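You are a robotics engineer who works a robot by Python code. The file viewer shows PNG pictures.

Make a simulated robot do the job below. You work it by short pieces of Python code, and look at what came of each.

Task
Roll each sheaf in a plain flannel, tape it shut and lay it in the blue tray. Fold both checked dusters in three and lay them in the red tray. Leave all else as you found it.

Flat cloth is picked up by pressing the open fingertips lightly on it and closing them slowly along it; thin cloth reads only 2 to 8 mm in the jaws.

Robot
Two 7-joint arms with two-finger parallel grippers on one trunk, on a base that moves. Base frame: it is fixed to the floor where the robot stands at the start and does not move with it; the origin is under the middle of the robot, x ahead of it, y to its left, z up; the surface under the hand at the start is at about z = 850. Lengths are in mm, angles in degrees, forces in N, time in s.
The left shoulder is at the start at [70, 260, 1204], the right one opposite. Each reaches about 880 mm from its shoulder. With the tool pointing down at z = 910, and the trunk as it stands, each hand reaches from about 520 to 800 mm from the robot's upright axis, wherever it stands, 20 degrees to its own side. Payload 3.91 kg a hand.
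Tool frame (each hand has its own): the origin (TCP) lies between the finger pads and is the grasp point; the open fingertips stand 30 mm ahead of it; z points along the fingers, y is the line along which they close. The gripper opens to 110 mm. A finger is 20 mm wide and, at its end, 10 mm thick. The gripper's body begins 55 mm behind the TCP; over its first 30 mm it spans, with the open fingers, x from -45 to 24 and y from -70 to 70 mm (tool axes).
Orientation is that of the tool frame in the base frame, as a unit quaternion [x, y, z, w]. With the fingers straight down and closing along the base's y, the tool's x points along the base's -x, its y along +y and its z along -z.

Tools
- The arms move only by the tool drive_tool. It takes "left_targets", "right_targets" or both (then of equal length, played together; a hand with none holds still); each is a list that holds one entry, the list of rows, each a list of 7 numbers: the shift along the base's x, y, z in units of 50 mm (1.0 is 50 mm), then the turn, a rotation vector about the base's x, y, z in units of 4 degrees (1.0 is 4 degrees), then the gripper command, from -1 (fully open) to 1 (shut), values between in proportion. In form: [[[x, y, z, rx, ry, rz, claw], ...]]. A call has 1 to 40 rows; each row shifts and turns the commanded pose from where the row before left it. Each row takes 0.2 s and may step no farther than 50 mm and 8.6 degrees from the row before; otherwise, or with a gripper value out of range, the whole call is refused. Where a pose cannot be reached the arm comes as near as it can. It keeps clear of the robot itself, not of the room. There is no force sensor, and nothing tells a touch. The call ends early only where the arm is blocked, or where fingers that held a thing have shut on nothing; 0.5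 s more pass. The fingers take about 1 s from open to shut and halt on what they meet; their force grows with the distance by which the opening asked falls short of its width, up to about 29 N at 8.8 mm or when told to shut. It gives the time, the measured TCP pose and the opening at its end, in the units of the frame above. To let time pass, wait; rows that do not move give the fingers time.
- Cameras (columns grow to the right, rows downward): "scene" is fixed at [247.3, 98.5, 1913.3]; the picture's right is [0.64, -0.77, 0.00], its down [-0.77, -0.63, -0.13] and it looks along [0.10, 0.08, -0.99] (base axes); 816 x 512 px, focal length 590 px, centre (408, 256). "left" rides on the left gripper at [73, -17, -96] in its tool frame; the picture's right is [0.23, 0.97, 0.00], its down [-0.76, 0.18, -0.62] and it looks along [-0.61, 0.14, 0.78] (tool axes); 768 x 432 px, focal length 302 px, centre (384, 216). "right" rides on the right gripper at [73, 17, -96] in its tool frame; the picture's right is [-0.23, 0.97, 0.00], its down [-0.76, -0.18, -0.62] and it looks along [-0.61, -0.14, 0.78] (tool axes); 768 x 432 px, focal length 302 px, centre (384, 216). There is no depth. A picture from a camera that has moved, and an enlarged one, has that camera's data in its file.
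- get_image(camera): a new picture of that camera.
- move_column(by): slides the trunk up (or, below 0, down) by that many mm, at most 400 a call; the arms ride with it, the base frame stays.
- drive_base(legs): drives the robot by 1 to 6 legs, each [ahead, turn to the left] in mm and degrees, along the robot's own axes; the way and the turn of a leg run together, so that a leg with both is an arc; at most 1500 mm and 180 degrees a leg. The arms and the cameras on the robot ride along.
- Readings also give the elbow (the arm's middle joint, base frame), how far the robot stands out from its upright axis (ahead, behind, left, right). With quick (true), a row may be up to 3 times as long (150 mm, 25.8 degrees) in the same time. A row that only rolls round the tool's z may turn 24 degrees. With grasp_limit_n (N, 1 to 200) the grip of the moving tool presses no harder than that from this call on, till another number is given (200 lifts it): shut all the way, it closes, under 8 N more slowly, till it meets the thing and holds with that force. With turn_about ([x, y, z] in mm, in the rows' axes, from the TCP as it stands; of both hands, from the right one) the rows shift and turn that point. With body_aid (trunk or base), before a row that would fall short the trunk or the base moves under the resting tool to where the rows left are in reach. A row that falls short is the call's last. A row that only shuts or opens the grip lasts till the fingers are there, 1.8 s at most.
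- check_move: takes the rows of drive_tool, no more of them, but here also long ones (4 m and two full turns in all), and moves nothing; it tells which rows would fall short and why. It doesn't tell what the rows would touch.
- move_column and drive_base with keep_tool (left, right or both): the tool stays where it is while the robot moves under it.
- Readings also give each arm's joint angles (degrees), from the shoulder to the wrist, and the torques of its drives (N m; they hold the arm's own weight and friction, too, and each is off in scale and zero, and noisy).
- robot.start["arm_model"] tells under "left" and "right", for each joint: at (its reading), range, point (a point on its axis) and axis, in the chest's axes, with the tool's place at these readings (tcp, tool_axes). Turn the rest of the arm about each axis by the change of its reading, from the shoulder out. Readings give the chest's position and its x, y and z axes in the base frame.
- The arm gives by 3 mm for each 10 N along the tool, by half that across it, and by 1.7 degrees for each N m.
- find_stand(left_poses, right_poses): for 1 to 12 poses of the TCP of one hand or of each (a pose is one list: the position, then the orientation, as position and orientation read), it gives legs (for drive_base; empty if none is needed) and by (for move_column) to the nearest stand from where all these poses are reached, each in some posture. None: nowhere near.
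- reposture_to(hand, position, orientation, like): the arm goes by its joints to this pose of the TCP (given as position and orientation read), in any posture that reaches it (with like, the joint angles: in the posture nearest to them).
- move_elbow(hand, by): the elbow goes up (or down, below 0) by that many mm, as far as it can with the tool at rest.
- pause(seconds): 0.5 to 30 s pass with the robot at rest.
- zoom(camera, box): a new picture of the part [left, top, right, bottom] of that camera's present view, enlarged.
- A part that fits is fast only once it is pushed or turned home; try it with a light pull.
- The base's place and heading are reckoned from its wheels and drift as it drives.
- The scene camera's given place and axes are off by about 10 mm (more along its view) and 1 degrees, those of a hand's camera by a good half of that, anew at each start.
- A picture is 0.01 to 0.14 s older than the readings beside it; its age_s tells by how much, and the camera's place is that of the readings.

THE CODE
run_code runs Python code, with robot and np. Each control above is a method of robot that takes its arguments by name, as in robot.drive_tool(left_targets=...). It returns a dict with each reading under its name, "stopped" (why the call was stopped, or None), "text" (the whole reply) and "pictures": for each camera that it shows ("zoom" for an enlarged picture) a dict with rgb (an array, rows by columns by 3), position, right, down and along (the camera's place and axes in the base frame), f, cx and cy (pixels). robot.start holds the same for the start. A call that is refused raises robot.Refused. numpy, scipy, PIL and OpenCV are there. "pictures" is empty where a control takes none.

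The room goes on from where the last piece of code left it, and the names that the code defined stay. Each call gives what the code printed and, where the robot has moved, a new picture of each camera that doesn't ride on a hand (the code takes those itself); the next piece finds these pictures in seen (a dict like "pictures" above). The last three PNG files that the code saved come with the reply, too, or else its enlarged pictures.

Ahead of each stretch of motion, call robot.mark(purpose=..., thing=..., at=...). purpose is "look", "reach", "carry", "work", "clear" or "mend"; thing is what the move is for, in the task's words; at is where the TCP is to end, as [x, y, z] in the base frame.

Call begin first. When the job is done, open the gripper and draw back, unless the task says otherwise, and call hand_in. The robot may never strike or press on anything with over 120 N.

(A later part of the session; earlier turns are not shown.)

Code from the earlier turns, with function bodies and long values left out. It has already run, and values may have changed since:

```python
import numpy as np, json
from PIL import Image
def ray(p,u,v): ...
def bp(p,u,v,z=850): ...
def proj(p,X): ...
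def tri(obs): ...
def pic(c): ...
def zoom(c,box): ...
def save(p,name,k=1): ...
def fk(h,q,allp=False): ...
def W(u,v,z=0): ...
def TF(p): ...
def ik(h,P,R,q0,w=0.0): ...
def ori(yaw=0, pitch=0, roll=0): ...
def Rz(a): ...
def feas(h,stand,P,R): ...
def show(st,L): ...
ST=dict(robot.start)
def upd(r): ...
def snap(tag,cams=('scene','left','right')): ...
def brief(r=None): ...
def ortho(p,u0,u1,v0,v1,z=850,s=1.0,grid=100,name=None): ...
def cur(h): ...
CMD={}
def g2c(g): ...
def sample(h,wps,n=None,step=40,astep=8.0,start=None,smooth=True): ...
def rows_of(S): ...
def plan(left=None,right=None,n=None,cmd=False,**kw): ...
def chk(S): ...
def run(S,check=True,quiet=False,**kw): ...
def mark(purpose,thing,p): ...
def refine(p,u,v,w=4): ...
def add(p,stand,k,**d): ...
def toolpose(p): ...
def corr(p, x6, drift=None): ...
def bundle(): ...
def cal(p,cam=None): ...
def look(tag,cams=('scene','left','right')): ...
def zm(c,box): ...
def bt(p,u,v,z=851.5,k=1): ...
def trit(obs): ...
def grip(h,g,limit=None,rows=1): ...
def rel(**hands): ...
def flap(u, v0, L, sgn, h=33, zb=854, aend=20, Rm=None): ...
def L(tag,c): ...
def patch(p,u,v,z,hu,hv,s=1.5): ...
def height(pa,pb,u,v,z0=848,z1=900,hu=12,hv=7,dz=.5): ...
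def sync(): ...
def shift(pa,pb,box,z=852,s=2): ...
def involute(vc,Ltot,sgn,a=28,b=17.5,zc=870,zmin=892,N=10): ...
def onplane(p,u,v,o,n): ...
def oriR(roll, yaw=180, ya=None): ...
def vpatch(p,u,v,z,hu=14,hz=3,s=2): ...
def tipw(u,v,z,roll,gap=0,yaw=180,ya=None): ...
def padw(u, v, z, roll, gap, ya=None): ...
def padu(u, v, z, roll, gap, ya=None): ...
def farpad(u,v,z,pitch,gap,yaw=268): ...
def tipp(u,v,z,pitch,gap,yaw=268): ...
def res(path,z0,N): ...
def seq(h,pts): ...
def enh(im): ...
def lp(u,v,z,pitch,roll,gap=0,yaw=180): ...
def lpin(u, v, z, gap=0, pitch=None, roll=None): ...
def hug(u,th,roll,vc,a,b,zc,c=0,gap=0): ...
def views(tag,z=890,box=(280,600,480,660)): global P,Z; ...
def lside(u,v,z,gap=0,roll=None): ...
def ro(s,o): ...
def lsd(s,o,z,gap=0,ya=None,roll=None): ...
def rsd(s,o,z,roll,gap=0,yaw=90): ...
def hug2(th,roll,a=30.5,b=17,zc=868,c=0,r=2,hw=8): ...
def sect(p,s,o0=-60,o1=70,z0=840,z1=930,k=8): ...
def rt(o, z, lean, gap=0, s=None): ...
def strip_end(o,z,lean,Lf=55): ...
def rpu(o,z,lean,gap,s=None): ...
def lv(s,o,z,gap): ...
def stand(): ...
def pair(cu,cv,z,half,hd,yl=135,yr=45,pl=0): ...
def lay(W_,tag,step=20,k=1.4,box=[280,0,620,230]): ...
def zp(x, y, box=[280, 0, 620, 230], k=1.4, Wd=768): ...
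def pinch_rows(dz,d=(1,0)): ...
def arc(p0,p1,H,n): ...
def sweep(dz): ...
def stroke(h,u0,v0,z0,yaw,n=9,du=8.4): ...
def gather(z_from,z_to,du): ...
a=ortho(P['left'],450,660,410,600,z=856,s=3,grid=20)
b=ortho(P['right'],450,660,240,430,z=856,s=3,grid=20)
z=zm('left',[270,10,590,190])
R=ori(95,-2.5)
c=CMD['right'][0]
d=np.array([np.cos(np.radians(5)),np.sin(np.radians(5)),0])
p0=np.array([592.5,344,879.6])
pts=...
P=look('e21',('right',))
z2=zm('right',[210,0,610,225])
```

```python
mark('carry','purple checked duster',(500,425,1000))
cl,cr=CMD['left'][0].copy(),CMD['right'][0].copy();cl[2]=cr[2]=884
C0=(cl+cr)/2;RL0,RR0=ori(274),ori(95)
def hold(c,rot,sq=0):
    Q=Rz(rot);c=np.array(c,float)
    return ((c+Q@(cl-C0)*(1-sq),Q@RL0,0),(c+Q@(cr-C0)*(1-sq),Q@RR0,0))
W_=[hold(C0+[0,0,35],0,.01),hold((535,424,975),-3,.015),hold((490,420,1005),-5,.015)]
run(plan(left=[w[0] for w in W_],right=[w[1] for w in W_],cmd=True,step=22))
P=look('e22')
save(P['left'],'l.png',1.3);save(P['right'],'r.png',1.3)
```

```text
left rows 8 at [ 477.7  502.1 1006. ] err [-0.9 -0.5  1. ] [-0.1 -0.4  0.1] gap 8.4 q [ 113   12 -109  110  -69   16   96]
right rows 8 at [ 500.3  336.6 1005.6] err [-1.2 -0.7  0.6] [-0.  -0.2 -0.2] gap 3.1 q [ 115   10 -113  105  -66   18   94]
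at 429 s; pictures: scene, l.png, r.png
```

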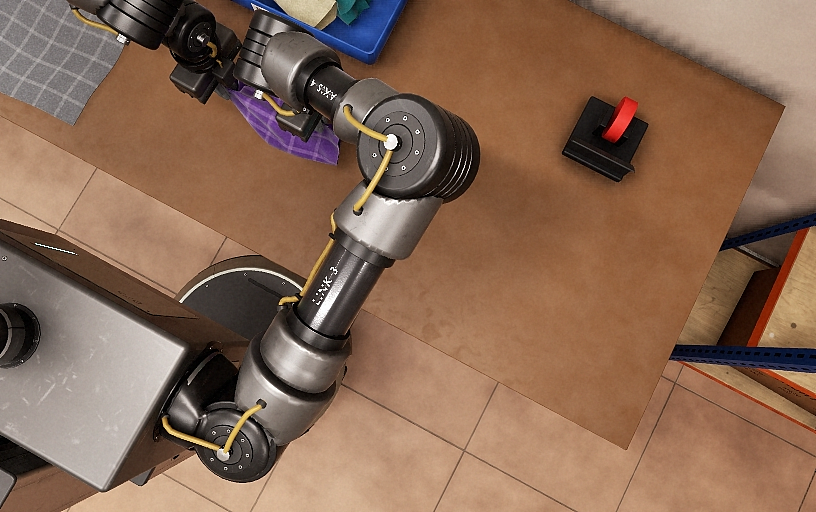

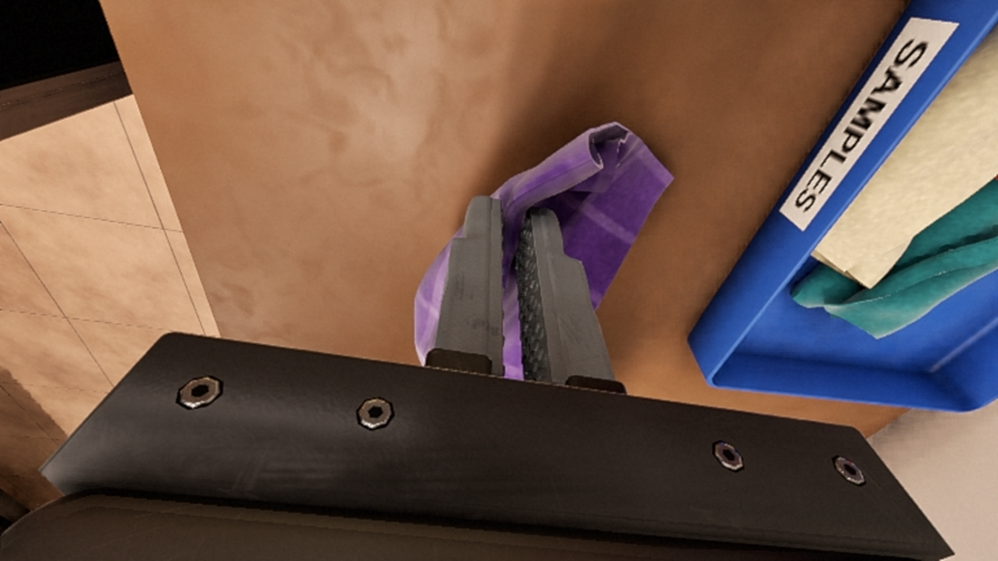

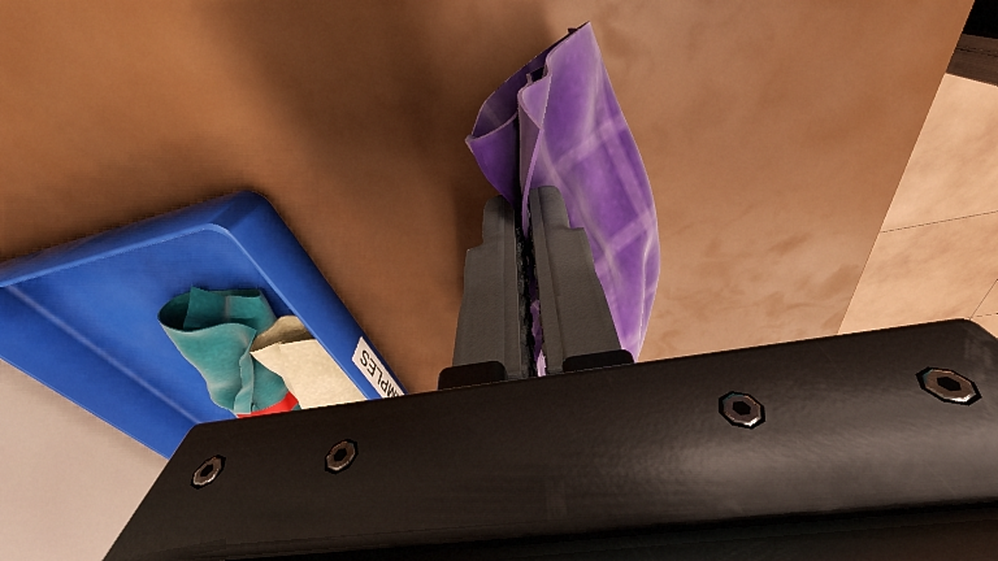

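```python
s0=L('c0','scene')
save(dict(s0,rgb=s0['rgb'][240:470,150:400]),'a.png',4)
for z in (200,300,400):
    print(z,[ (Rz(46.5)@(bt(s0,x,y,z=z,k=1.5)-[8,412,0])).round() for x,y in[(328,476),(346,588),(400,403),(493,480)]])
print(ST['stands out'],ST['trunk travel left (down, up)'])
l=L('c1','left')
for z in (200,300,400):
    print(z,[ (bt(l,x,y,z=z)-[12,412,0]).round() for x,y in[(447,129),(503,98)]])
```

```text
200 [array([-66., 122., 200.]), array([-79., -94., 200.]), array([102., 225., 200.]), array([241.,  31., 200.])]
300 [array([-36., 111., 300.]), array([-49., -93., 300.]), array([121., 207., 300.]), array([253.,  25., 300.])]
400 [array([ -7., 100., 400.]), array([-19., -92., 400.]), array([141., 190., 400.]), array([264.,  19., 400.])]
[550.0, 280.0, 380.0, 370.0] [-712.0, 228.0]
200 [array([-110.,  104.,  200.]), array([-112., -126.,  200.])]
300 [array([-64., 101., 300.]), array([ -65., -109.,  300.])]
400 [array([-17.,  99., 400.]), array([-18., -92., 400.])]
at 429 s; pictures: a.png
```

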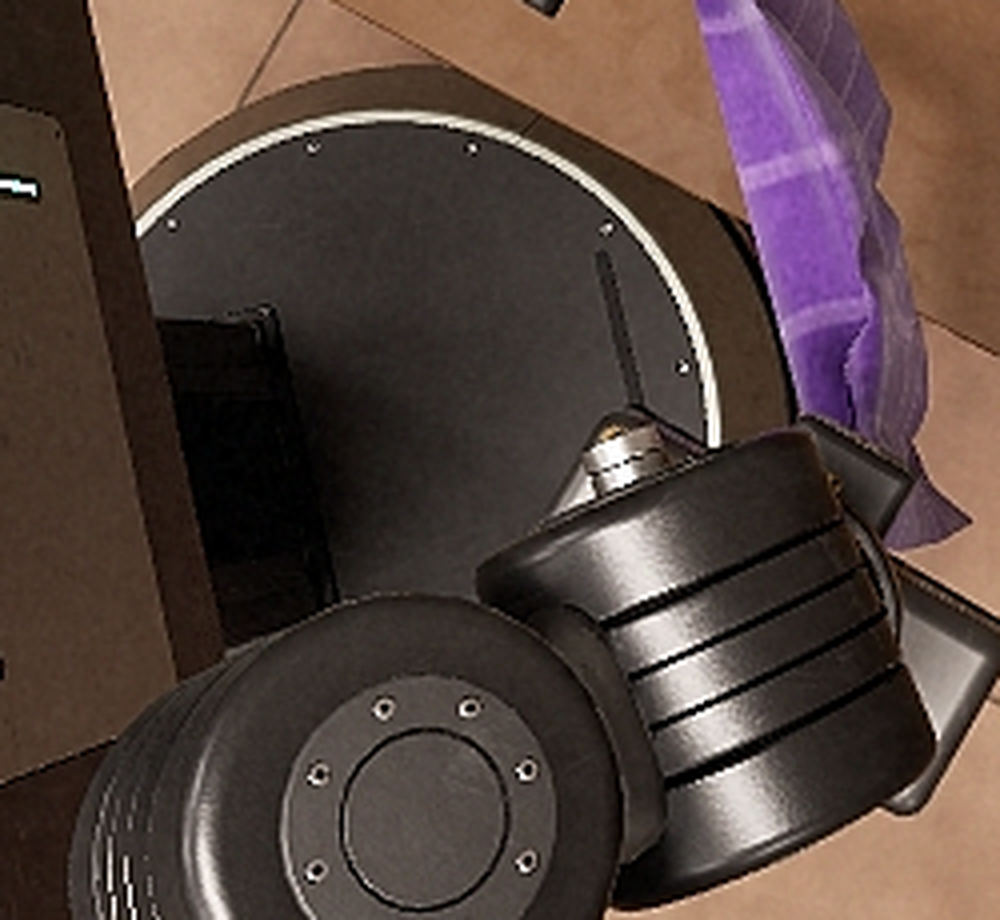

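```python
r0=L('c0','right');save(dict(r0,rgb=r0['rgb'][30:200,150:380]),'a.png',4)
print([bt(r0,x,y,z=0) for x,y in[(297,62),(304,112)]])
l=L('e3','left');save(dict(l,rgb=l['rgb'][200:432,500:768]),'b.png',3.5)
```

```text
[array([ 316.1, -343.4,    0. ]), array([ 514.4, -402. ,    0. ])]
at 429 s; pictures: a.png, b.png
```

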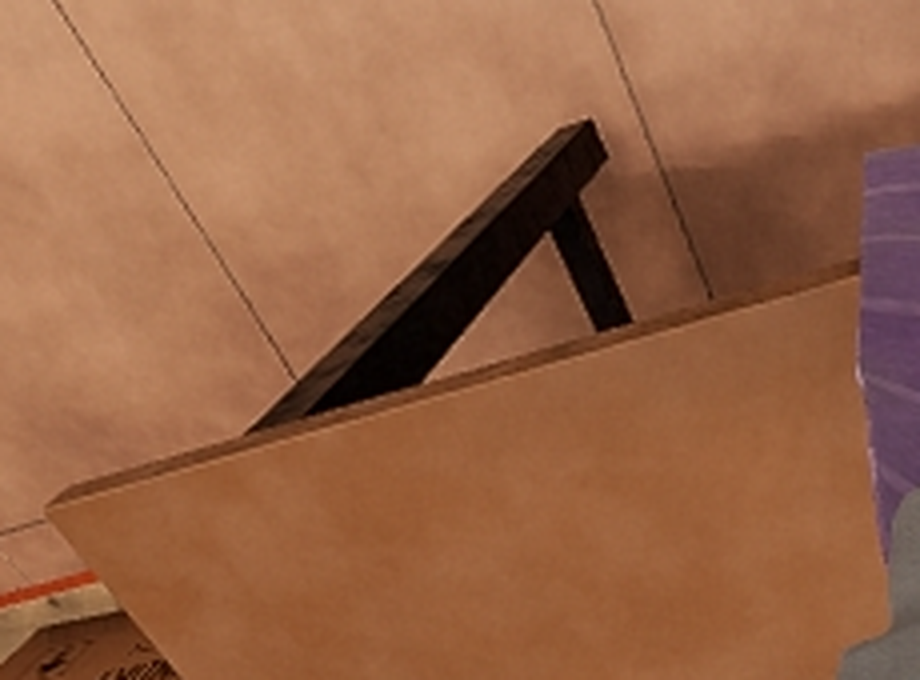

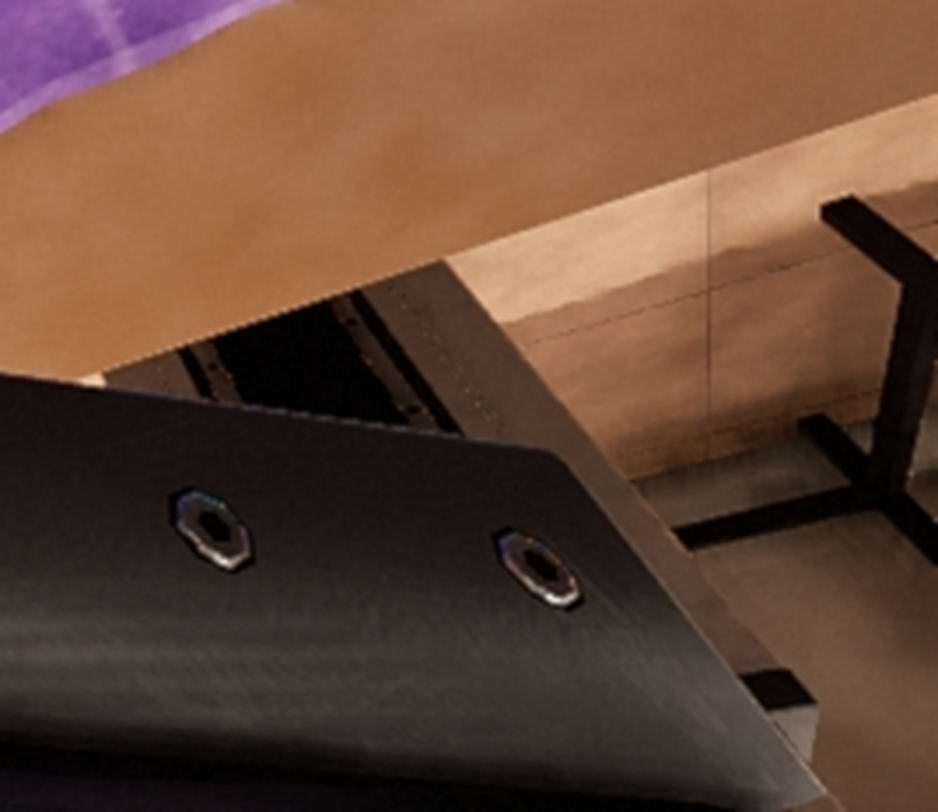

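```python
mark('carry','purple checked duster',(550,965,1005))
r=upd(robot.drive_base(legs=[[47,89.2],[455,0],[45,-86]]));print(r['stopped']);sync();brief();print(stand())
P=look('f0')
save(P['left'],'l.png',1.3);save(P['right'],'r.png',1.3)
a=ortho(P['left'],250,1000,950,1250,z=853,s=1.4,grid=50);b=ortho(P['right'],250,1000,700,1000,z=853,s=1.4,grid=50)
Image.fromarray(np.hstack([a,b])).save('o.png')
```

```text
None
t 440.1 stopped None base [-112.6, 923.8, 14.8] chest 1202.2
  left uvz [ 536.7 1037.4 1005.6] gap 2.4 q [ 113   12 -109  109  -69   17   95]
  right uvz [ 566.1  872.8 1005.4] gap 3.1 q [ 114   10 -113  105  -66   19   94]
(np.float64(73.83657607430133), np.float64(927.7032715440988), 3.3000000000000007, 1202.2)
at 440 s; pictures: scene, l.png, r.png, o.png
```

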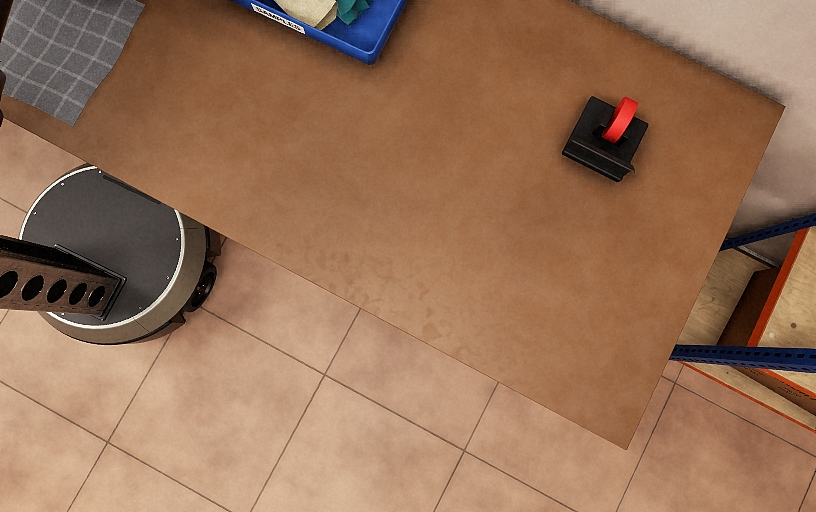

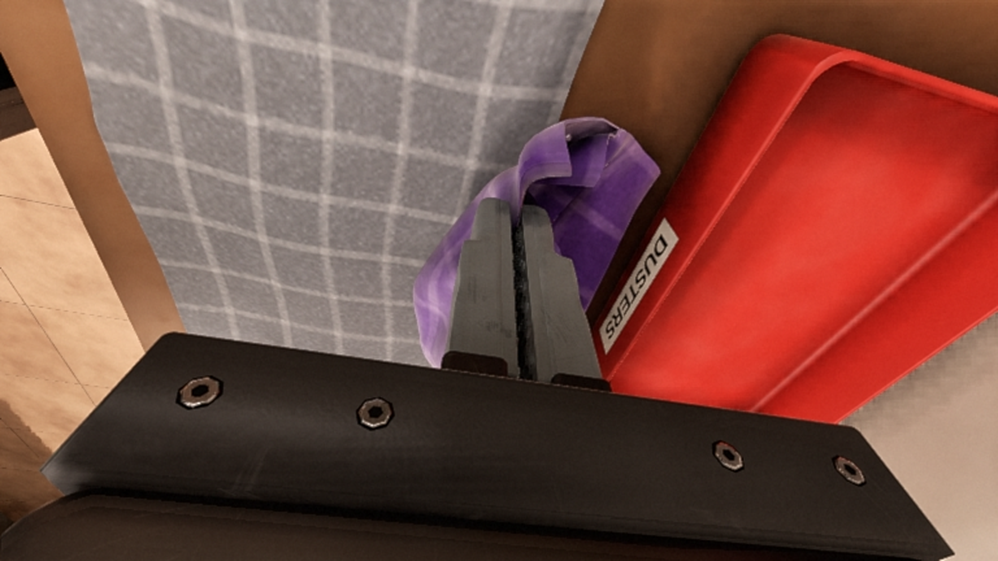

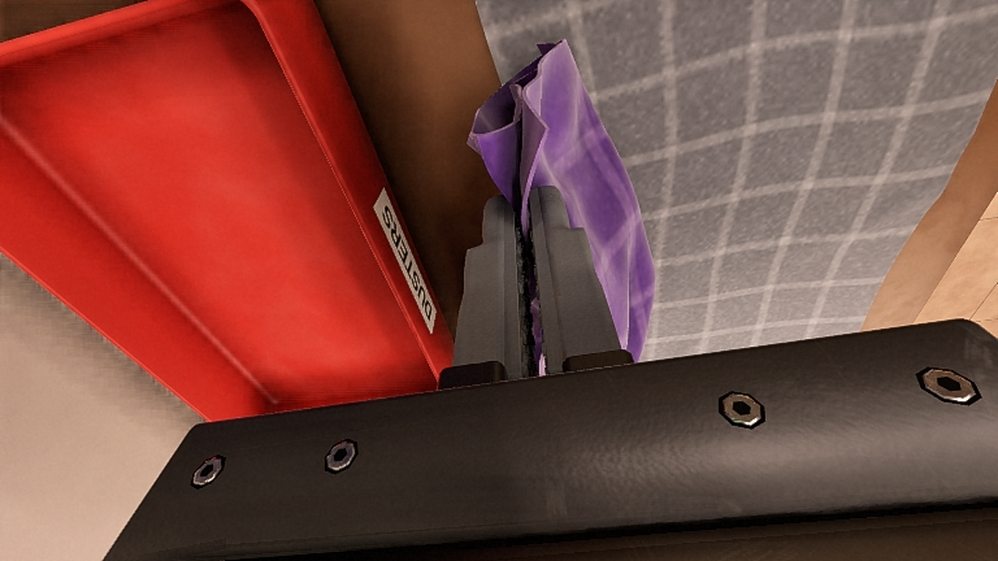

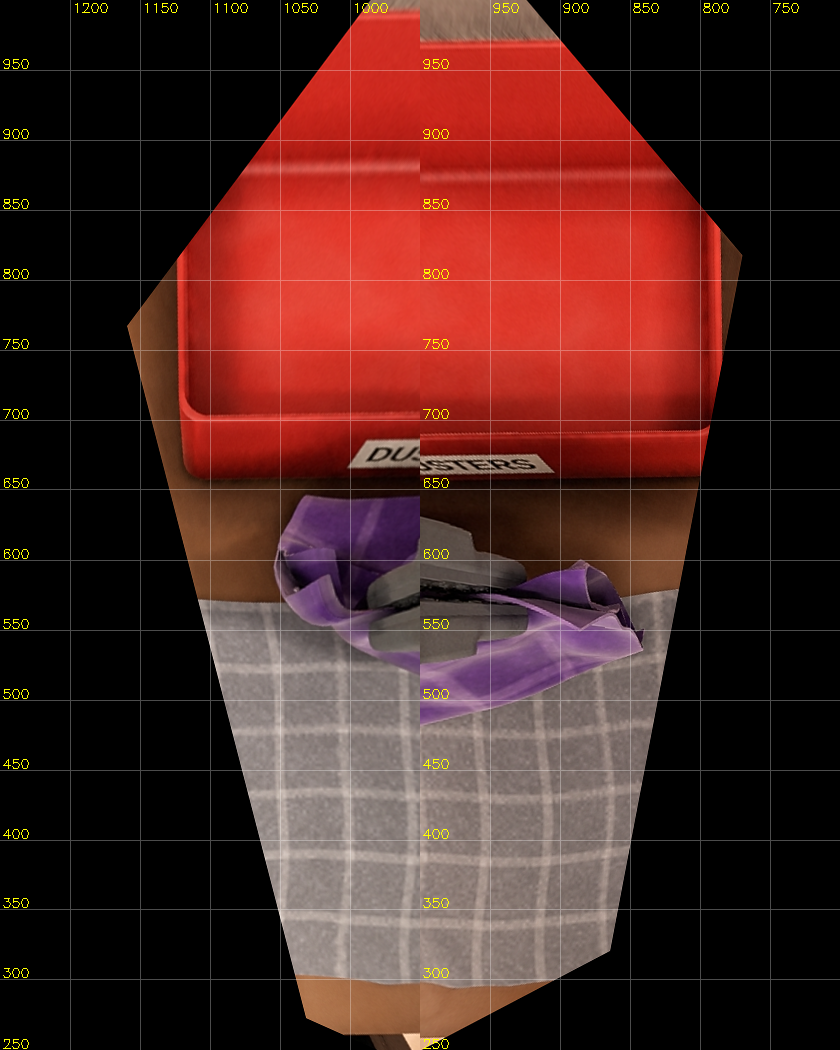

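```python
st=stand()
for u in (760,780,800,820):
    show(st,[(f'L{u}','left',(u,1035,886),ori(272)),(f'R{u+30}','right',(u+30,870,886),ori(92)),(f'R{u+30}p10','right',(u+30,870,886),ori(92,10))])
sc=look('f0s',('scene',))['scene']
save(dict(sc,rgb=sc['rgb'][140:370,0:260]),'a.png',3.5)
z=zm('left',[300,50,620,230]);save(z,'z.png',1.4)
for p in (P['left'],):
    print([bt(p,x,y,z=zz,k=1.3) for x,y,zz in[(775,35,852),(850,52,908),(850,52,900)]])
print(trit([(P['left'],838/1.3,422/1.3),(P['right'],207/1.3,420/1.3)]))
print(trit([(P['left'],666/1.3,220/1.3),(P['right'],431/1.3,332/1.3)]),trit([(P['left'],599/1.3,332/1.3),(P['right'],374/1.3,207/1.3)]))
```

```text
stand (np.float64(73.83657607430133), np.float64(927.7032715440988), 3.3000000000000007, 1202.2)
  L760             l  12 [ 72 -11  -6  16 -53 -88 -26] [ 494 1137 1116]
  R790             r  14 [ 72  -9  -4  17 -40 -88 -39] [ 518  755 1114]
  R790p10          r  13 [  89  -10 -119   23  -68   19   41] [ 520  784 1178]
stand (np.float64(73.83657607430133), np.float64(927.7032715440988), 3.3000000000000007, 1202.2)
  L780             l  10 [ 71 -13  -5  17 -28 -89 -49] [ 492 1125 1114]
  R810             r  10 [ 73 -13  -4  13   0 -87 -75] [ 514  780 1125]
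  R810p10          r  16 [ 70  -7 -14  23 -50 -79 -26] [ 517  745 1102]
stand (np.float64(73.83657607430133), np.float64(927.7032715440988), 3.3000000000000007, 1202.2)
  L800             l --
  R830             r --
  R830p10          r  14 [ 70  -9 -11  21 -26 -81 -50] [ 514  759 1101]
stand (np.float64(73.83657607430133), np.float64(927.7032715440988), 3.3000000000000007, 1202.2)
  L820             l --
  R850             r --
  R850p10          r --
[array([ 667.1, 1117.4,  852. ]), array([ 667.9, 1118.2,  908. ]), array([ 674.3, 1118.6,  900. ])]
(array([753.1, 961.6, 979.2]), [array([3.3, 2.6]), array([ 3. , -2.8])])
(array([ 654.7, 1012.9,  882.2]), [array([5.4, 1.9]), array([ 3.8, -2.3])]) (array([657.8, 903.1, 878.4]), [array([4.4, 1.9]), array([ 5.5, -2.8])])
at 440 s; pictures: a.png, z.png
```

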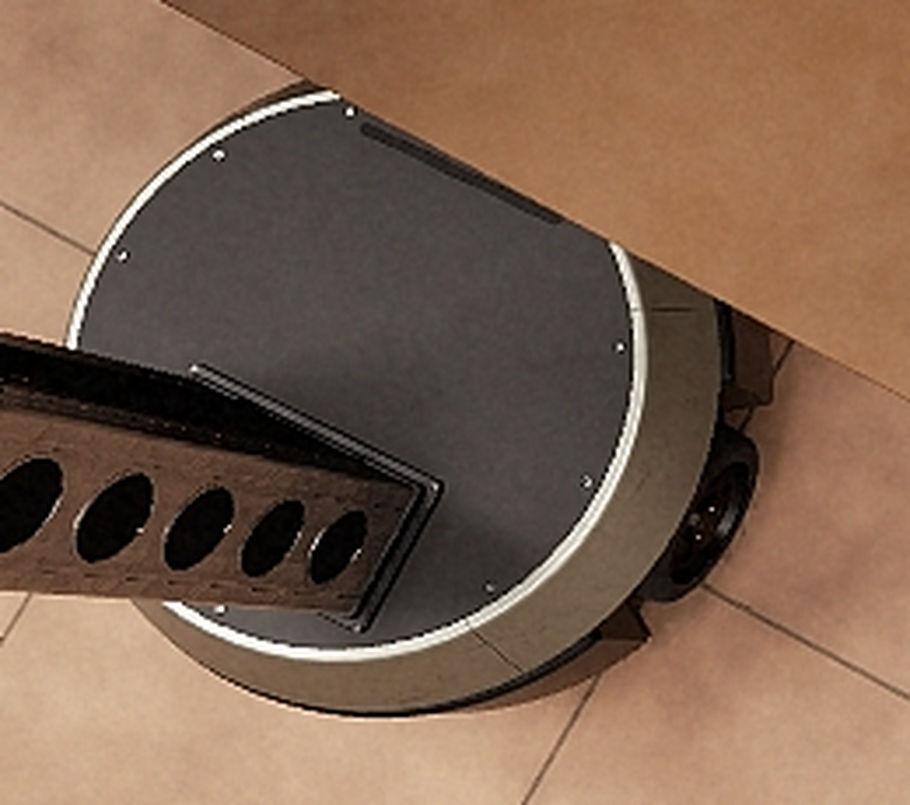

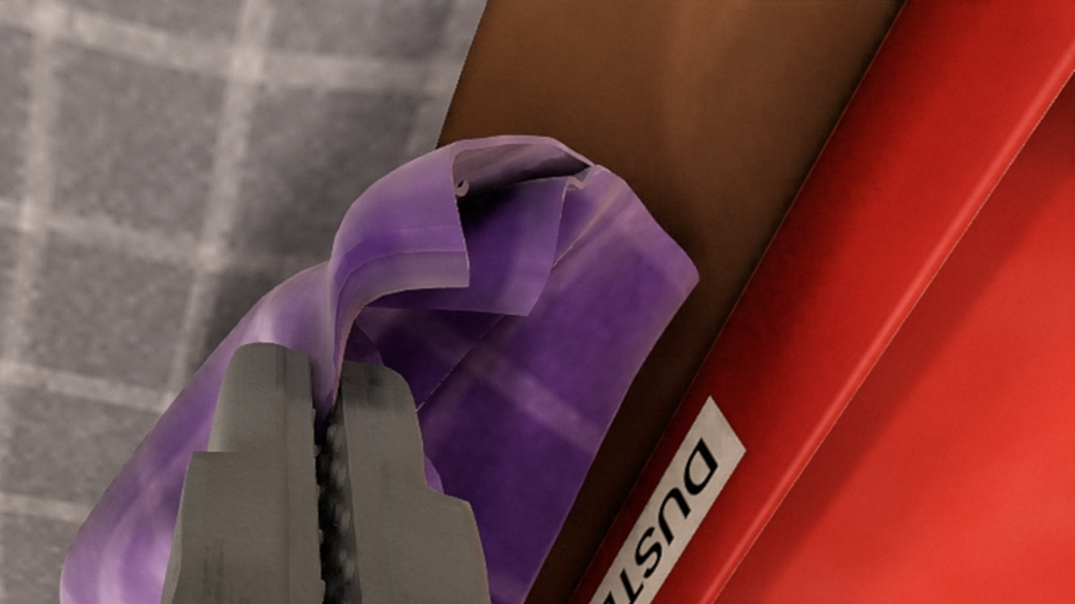

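```python
pts=[(72,340),(107,220),(190,138),(335,96),(616,247),(639,370),(588,540),(470,622),(320,654),(165,603)]
def circ(Q):
    A=np.c_[2*Q,np.ones(len(Q))];c=np.linalg.lstsq(A,(Q**2).sum(1),rcond=None)[0];return c[:2].round(1),round(np.sqrt(c[2]+c[0]**2+c[1]**2),1)
for z in (350,390,420):
    Q=np.array([bt(sc,x/3.5,140+y/3.5,z=z)[:2] for x,y in pts]);print(z,circ(Q))
for z in (60,100):
    print([np.linalg.norm(bt(sc,x/3.5,140+y/3.5,z=z)[:2]-[74,928]).round() for x,y in[(648,637),(772,400),(750,470),(560,685)]])
print([bt(sc,x,y) for x,y in[(626,449),(784,106)]])
for tg in ('c1','e1','c2'):
    l=L(tg,'left')
print(bt(L('c1','left'),0,152),bt(L('c1','left'),176,257), bt(L('c1','left'),145,21))
print(bt(sc,74,125),bt(L('c1','left'),285,162))
```

```text
350 (array([ 85.1, 880.5]), np.float64(222.9))
390 (array([ 89.5, 859.2]), np.float64(217.3))
420 (array([ 92.8, 843.2]), np.float64(213.0))
[np.float64(278.0), np.float64(281.0), np.float64(271.0), np.float64(275.0)]
[np.float64(288.0), np.float64(293.0), np.float64(284.0), np.float64(282.0)]
[array([ 272.5, -396.5,  851.5]), array([ 989.8, -389.8,  851.5])]
[ 603.  1212.4  851.5] [ 260.2 1186.5  851.5] [582.1 796.2 851.5]
[311.  780.8 851.5] [310.  785.3 851.5]
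at 440 s; pictures: none, as the robot has not moved
```

```python
mark('carry','purple checked duster',(760,953,975))
r=upd(robot.drive_base(legs=[[30,0]]));print(r['stopped']);sync();print(stand())
def hp(u,z,du=23,v=954,half=82.5): return ((np.array([u,v+half,z]),ori(270),0),(np.array([u+du,v-half,z]),ori(91),0))
W_=[hp(610,1035),hp(700,1035),hp(742,1005),hp(750,975)]
S=plan(left=[w[0] for w in W_],right=[w[1] for w in W_],cmd=True,step=25)
W2=W_+[hp(775,925),hp(802,888)]
print(chk(plan(left=[w[0] for w in W2],right=[w[1] for w in W2],cmd=True,step=25)))
run(S)
P=look('f1',('left','right'))
save(P['left'],'l.png',1.3);save(P['right'],'r.png',1.3)
```

```text
stopped in leg 1: the robot was blocked (the scanner: something stands in the base's way); the commanded pose is now the measured one
(np.float64(87.54911711952337), np.float64(928.8933211578131), 3.5, 1202.2)
left hand would fall short: row 12, 13, 14 (row 12: joint 3 at its end (1 is at the shoulder); short by 10.0 mm and 0.0 degrees; another posture of the arm reaches the last pose; with body_aid the robot looks for a place from which the rows are in reach)
right hand would fall short: row 12, 13, 14 (row 12: joint 3 at its end (1 is at the shoulder); short by 20.0 mm and 0.0 degrees; another posture of the arm reaches the last pose; with body_aid the robot looks for a place from which the rows are in reach)
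left rows 10 at [ 750.2 1036.4  974.1] err [ 0.2 -0.1 -0.9] [-0.1  0.2  0.1] gap 2.4 q [ 103  -11 -134   40  -67   44   52]
right rows 10 at [773.3 871.5 974.5] err [ 0.3  0.  -0.5] [0.1 0.2 0.1] gap 3.1 q [ 104   -9 -140   41  -62   47   59]
at 446 s; pictures: scene, l.png, r.png
```

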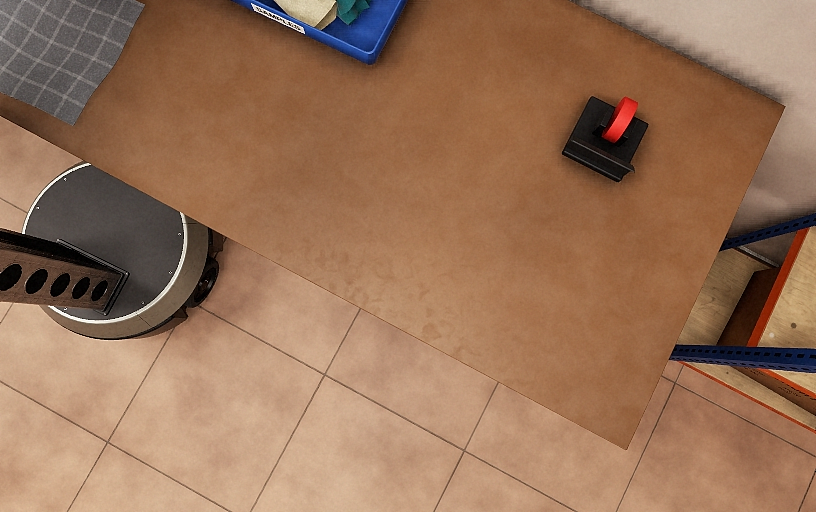

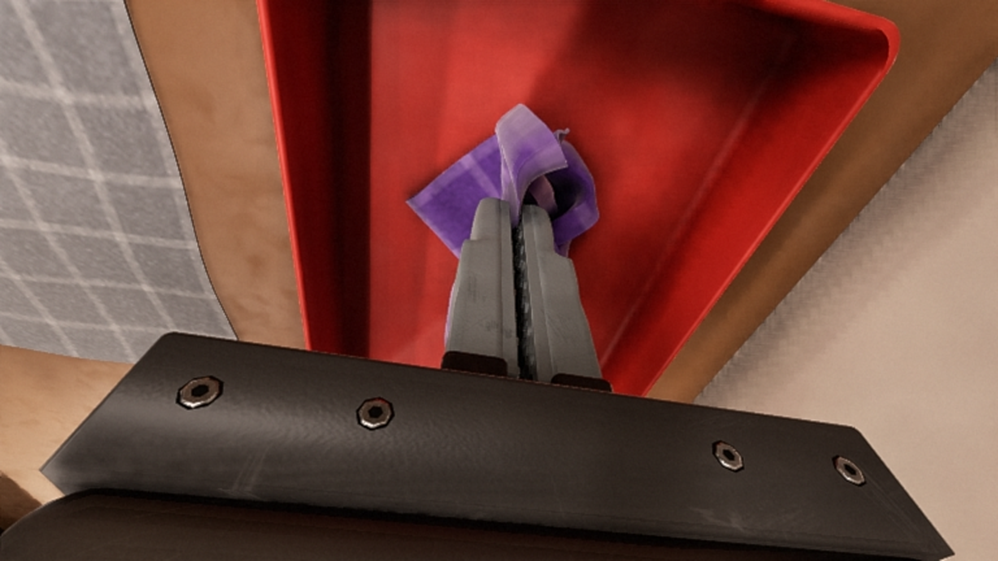

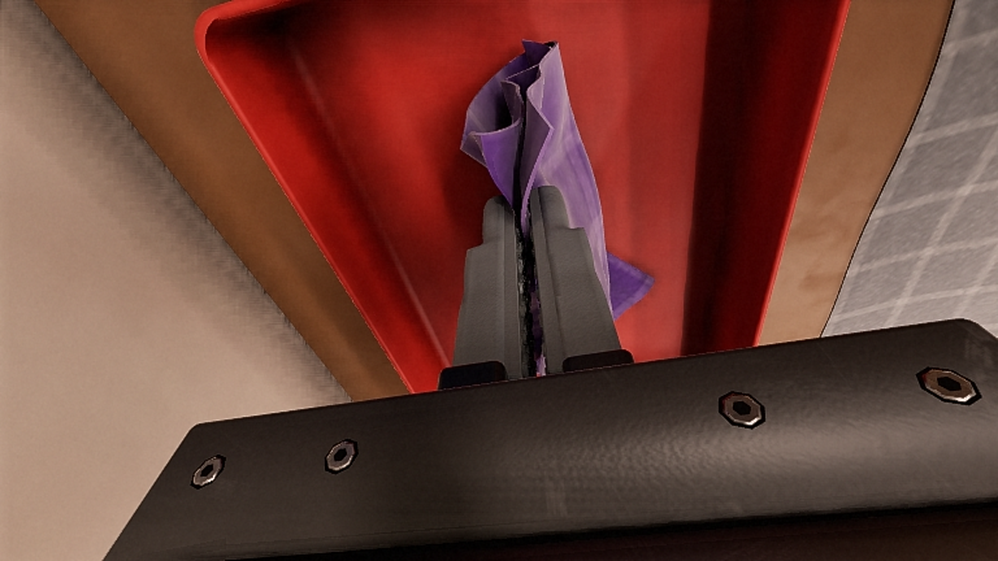

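```python
z=zm('left',[260,60,540,218]);save(z,'z.png',1.5)
z2=zm('right',[260,20,700,268]);save(z2,'z2.png',1.5)
print(trit([(P['left'],407/1.3,203/1.3),(P['right'],656/1.3,279/1.3)]))
print(bt(P['left'],407,203,z=856,k=1.3),bt(P['right'],656,279,z=856,k=1.3))
ortho(P['left'],640,900,900,1140,z=857,s=3.5,grid=20,name='o.png');
```

```text
(array([700.1, 988.1, 857.9]), [array([-1.2,  0. ]), array([-1.1,  0.1])])
[700.7 987.3 856. ] [698.5 989.8 856. ]
at 446 s; pictures: z.png, z2.png, o.png
```

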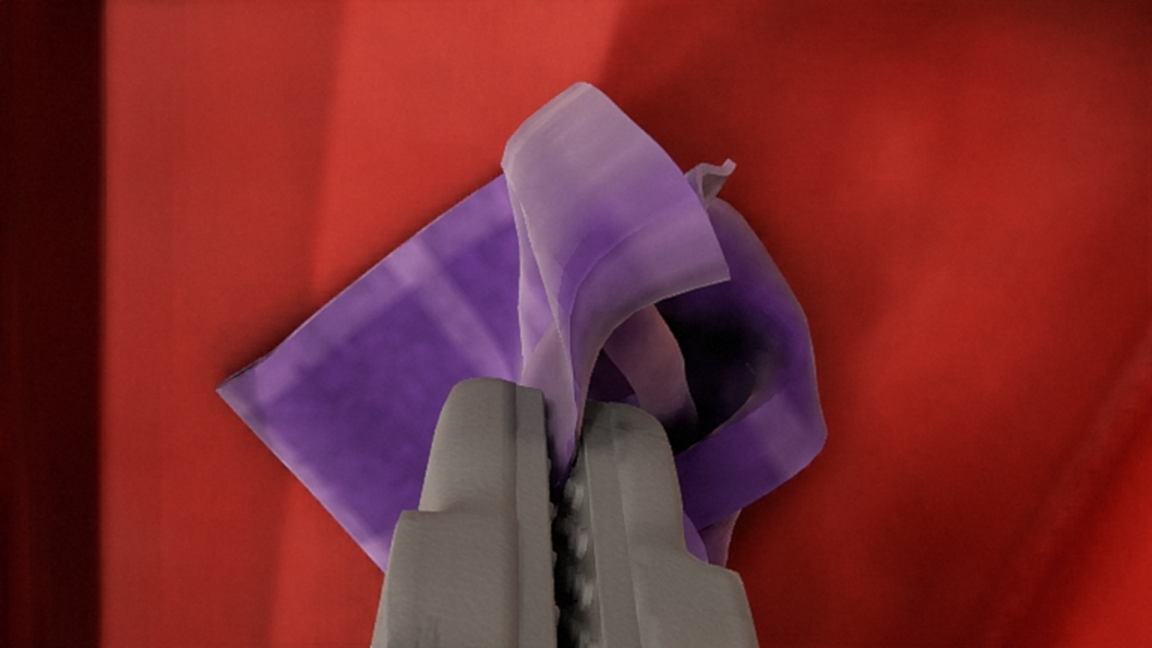

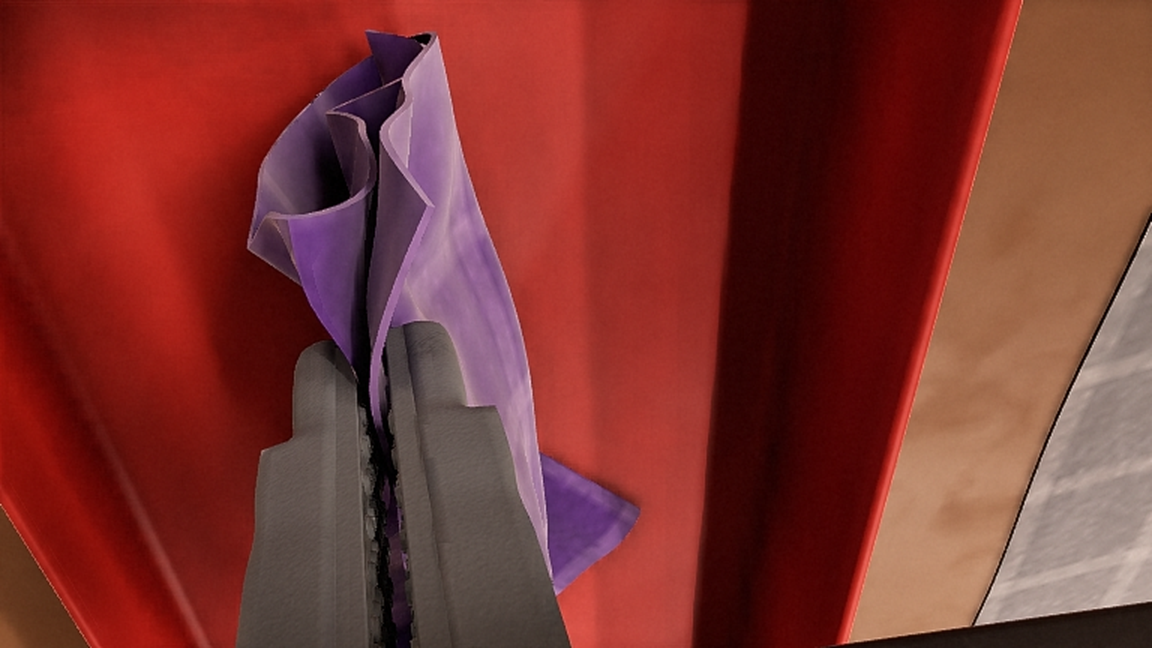

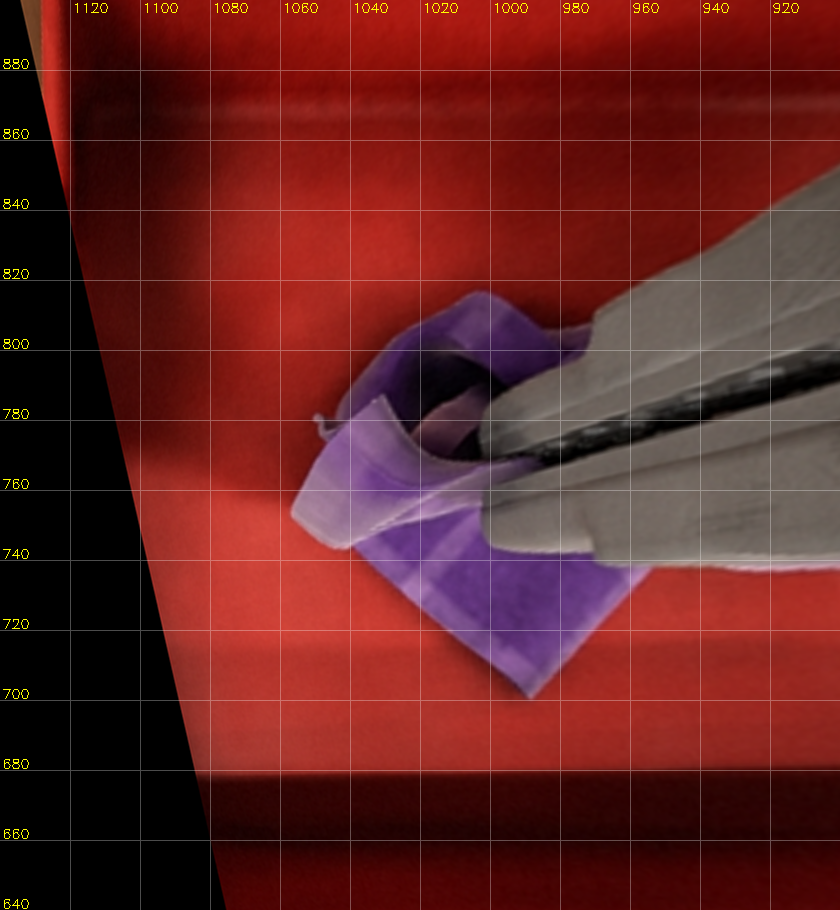

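```python
def two(Lp,Rp,pl=0,pr=0,rot=0): return ((np.array(Lp,float),ori(270+rot,pl),0),(np.array(Rp,float),ori(91+rot,pr),0))
A=[two((755,1045,1025),(765,880,1020),6,6,-5),two((800,1080,1068),(780,918,1055),16,16,-14),two((850,1112,1062),(805,956,1050),25,25,-22)]
B=[two((845,1106,1040),(803,949,1035),24,24,-21),two((800,1075,1000),(780,912,1000),14,14,-13),two((745,1040,950),(752,875,955),3,3,-3),two((738,1036,925),(755,871,932),0,0,0),two((760,1036,900),(780,871,903),0,0,0),two((782,1036,888),(803,871,888),0,0,0)]
def pl2(W_,step=25): return plan(left=[w[0] for w in W_],right=[w[1] for w in W_],cmd=True,step=step)
print(chk(pl2(A+B,30)))
print([ (j['range']) for j in robot.start['arm_model']['right']['joints']] if 'joints' in robot.start['arm_model']['right'] else robot.start['arm_model']['right'].keys())
```

```text
left hand would fall short: row 15 (row 15: joint 3 at its end (1 is at the shoulder); short by 18.0 mm and 0.0 degrees; another posture of the arm reaches the last pose; with body_aid the robot looks for a place from which the rows are in reach)
right hand would fall short: row 15 (row 15: joint 3 at its end (1 is at the shoulder); short by 22.0 mm and 0.0 degrees; another posture of the arm reaches the last pose; with body_aid the robot looks for a place from which the rows are in reach)
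dict_keys(['at', 'range', 'point', 'axis', 'slides', 'tcp', 'tool_axes'])
at 446 s; pictures: scene
```

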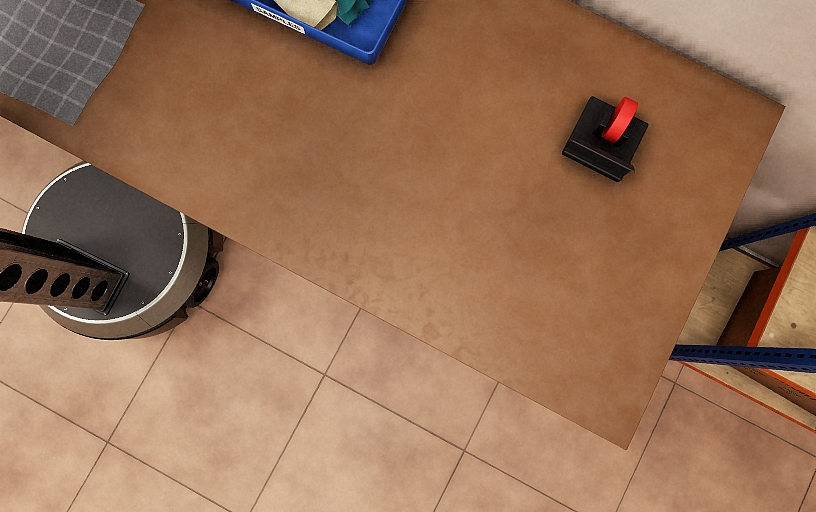

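```python
mark('mend','purple checked duster',(850,1112,1062))
run(pl2(A,28))
P=look('f2',('left','right'))
save(P['left'],'l.png',1.3);save(P['right'],'r.png',1.3)
```

```text
left rows 7 at [ 849.8 1112.7 1061.7] err [-0.2  0.7 -0.3] [0.2 0.2 0.2] gap 2.4 q [ 109    0 -127   44  -58   22   27]
right rows 7 at [ 804.8  955.7 1050.1] err [-0.2 -0.3  0.1] [0.1 0.  0.1] gap 3.1 q [ 109  -11 -119   47  -66   13   86]
at 449 s; pictures: scene, l.png, r.png
```

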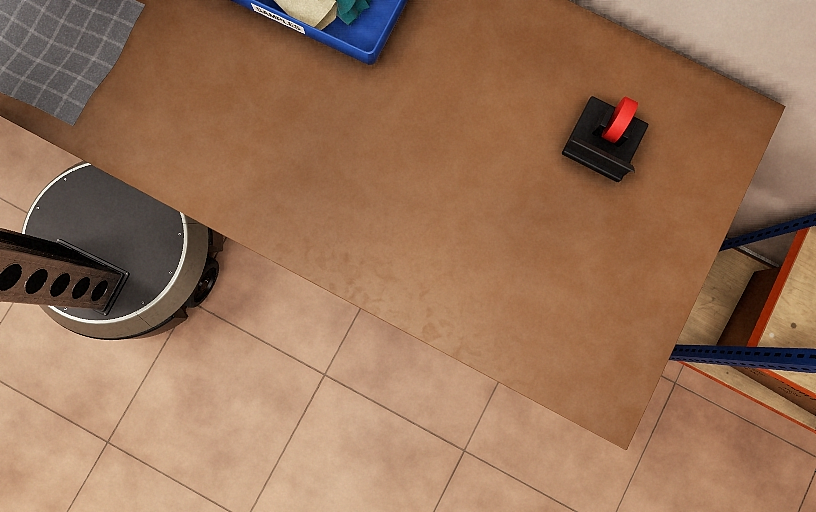

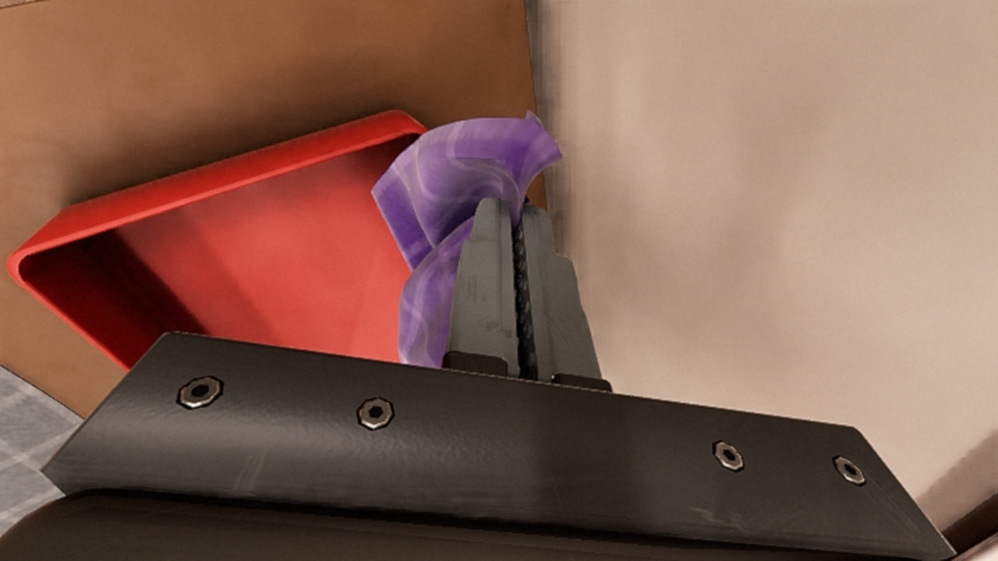

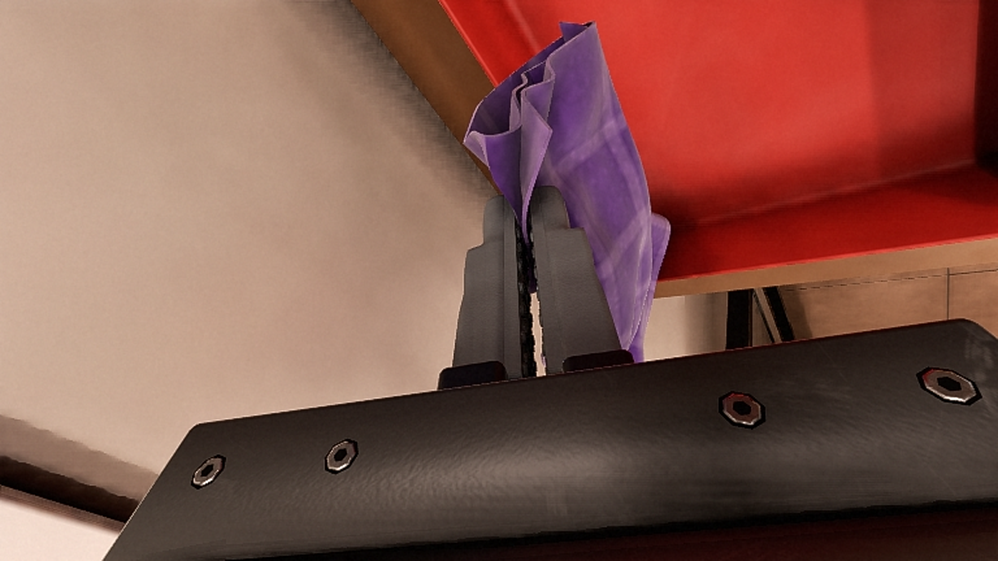

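```python
z=zm('left',[250,60,530,218]);save(z,'z.png',1.5)
z2=zm('right',[330,100,610,258]);save(z2,'z2.png',1.5)
print(trit([(P['left'],372/1.3,191/1.3),(P['right'],667/1.3,219/1.3)]))
print(TF(P['left']['position']),TF(P['right']['position']))
```

```text
(array([ 827.5, 1083.1,  883.2]), [array([-0.2,  0. ]), array([-0.1,  0. ])])
[ 818.26 1186.2  1150.34] [ 737.41  892.5  1119.59]
at 449 s; pictures: z.png, z2.png
```

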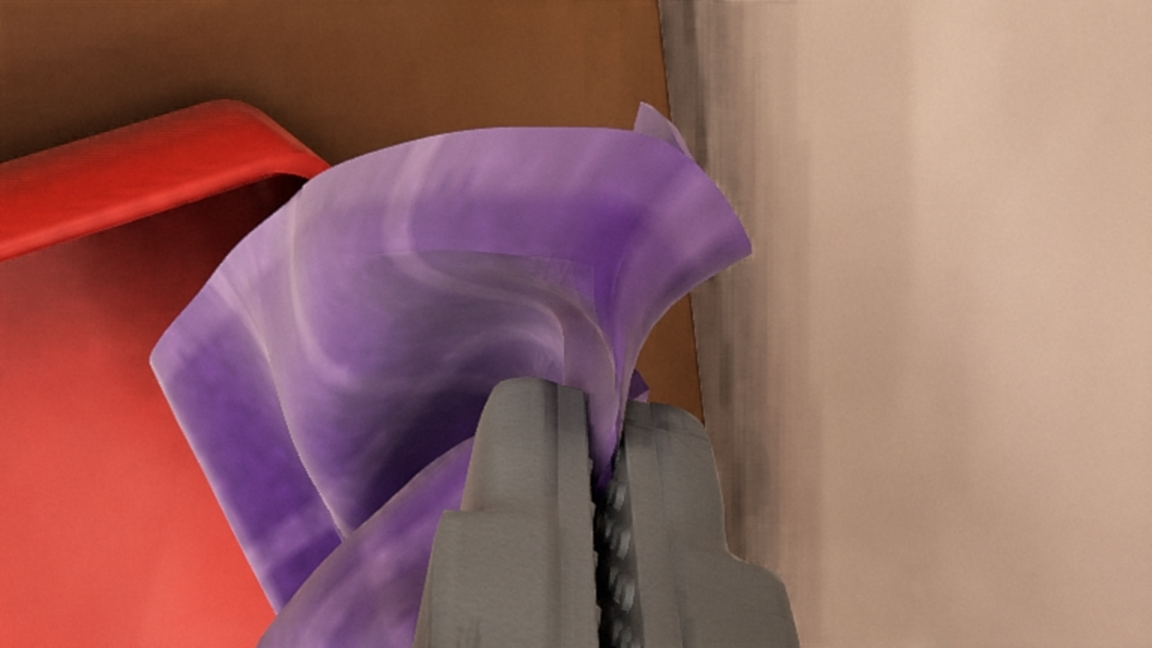

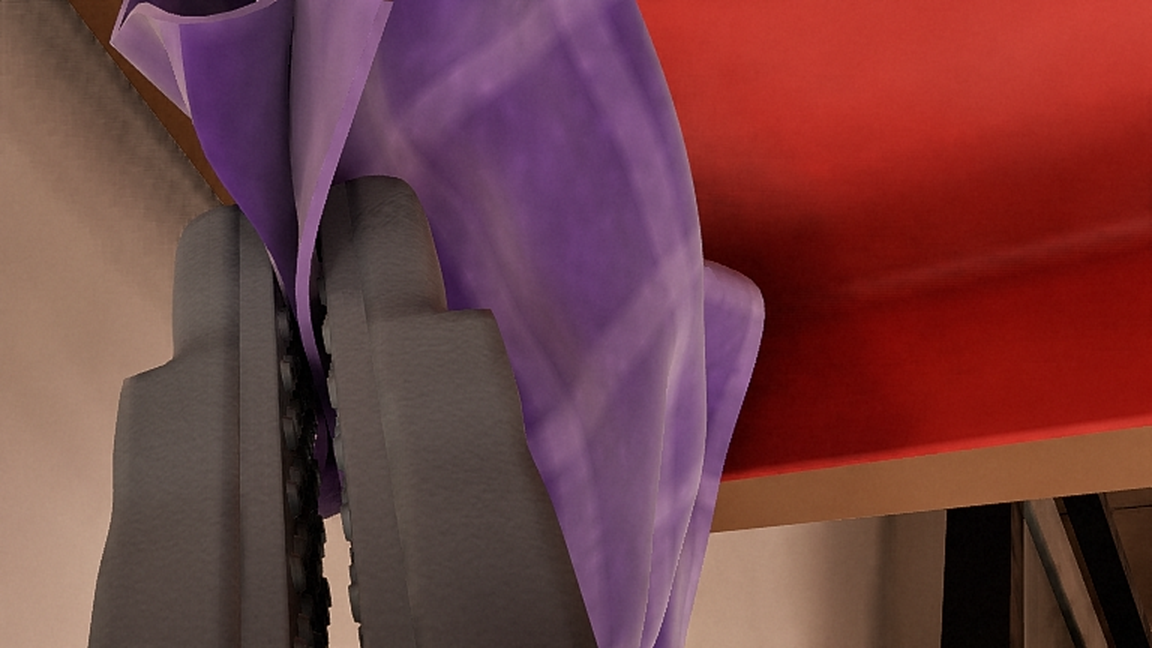

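```python
mark('mend','purple checked duster',(778,1068,1000))
B1=[two((876,1112,1045),(828,957,1035),30,30,-22),two((868,1110,1028),(822,954,1020),28,28,-22),two((820,1090,1016),(790,930,1010),18,18,-15),two((778,1068,1000),(765,903,998),10,10,-9)]
S=pl2(B1,18);print(chk(S));run(S)
P=look('f3',('left','right'))
save(P['left'],'l.png',1.3);save(P['right'],'r.png',1.3)
```

```text
every row is in reach
left rows 9 at [ 778.3 1067.9 1000. ] err [ 0.3 -0.1  0. ] [-0.1  0.  -0.2] gap 2.4 q [ 104   -2 -120   47  -70   24   40]
right rows 9 at [764.8 903.1 998.1] err [-0.2  0.1  0.1] [0.1 0.4 0.2] gap 3.1 q [ 107   -4 -122   55  -67   24   73]
at 452 s; pictures: scene, l.png, r.png
```

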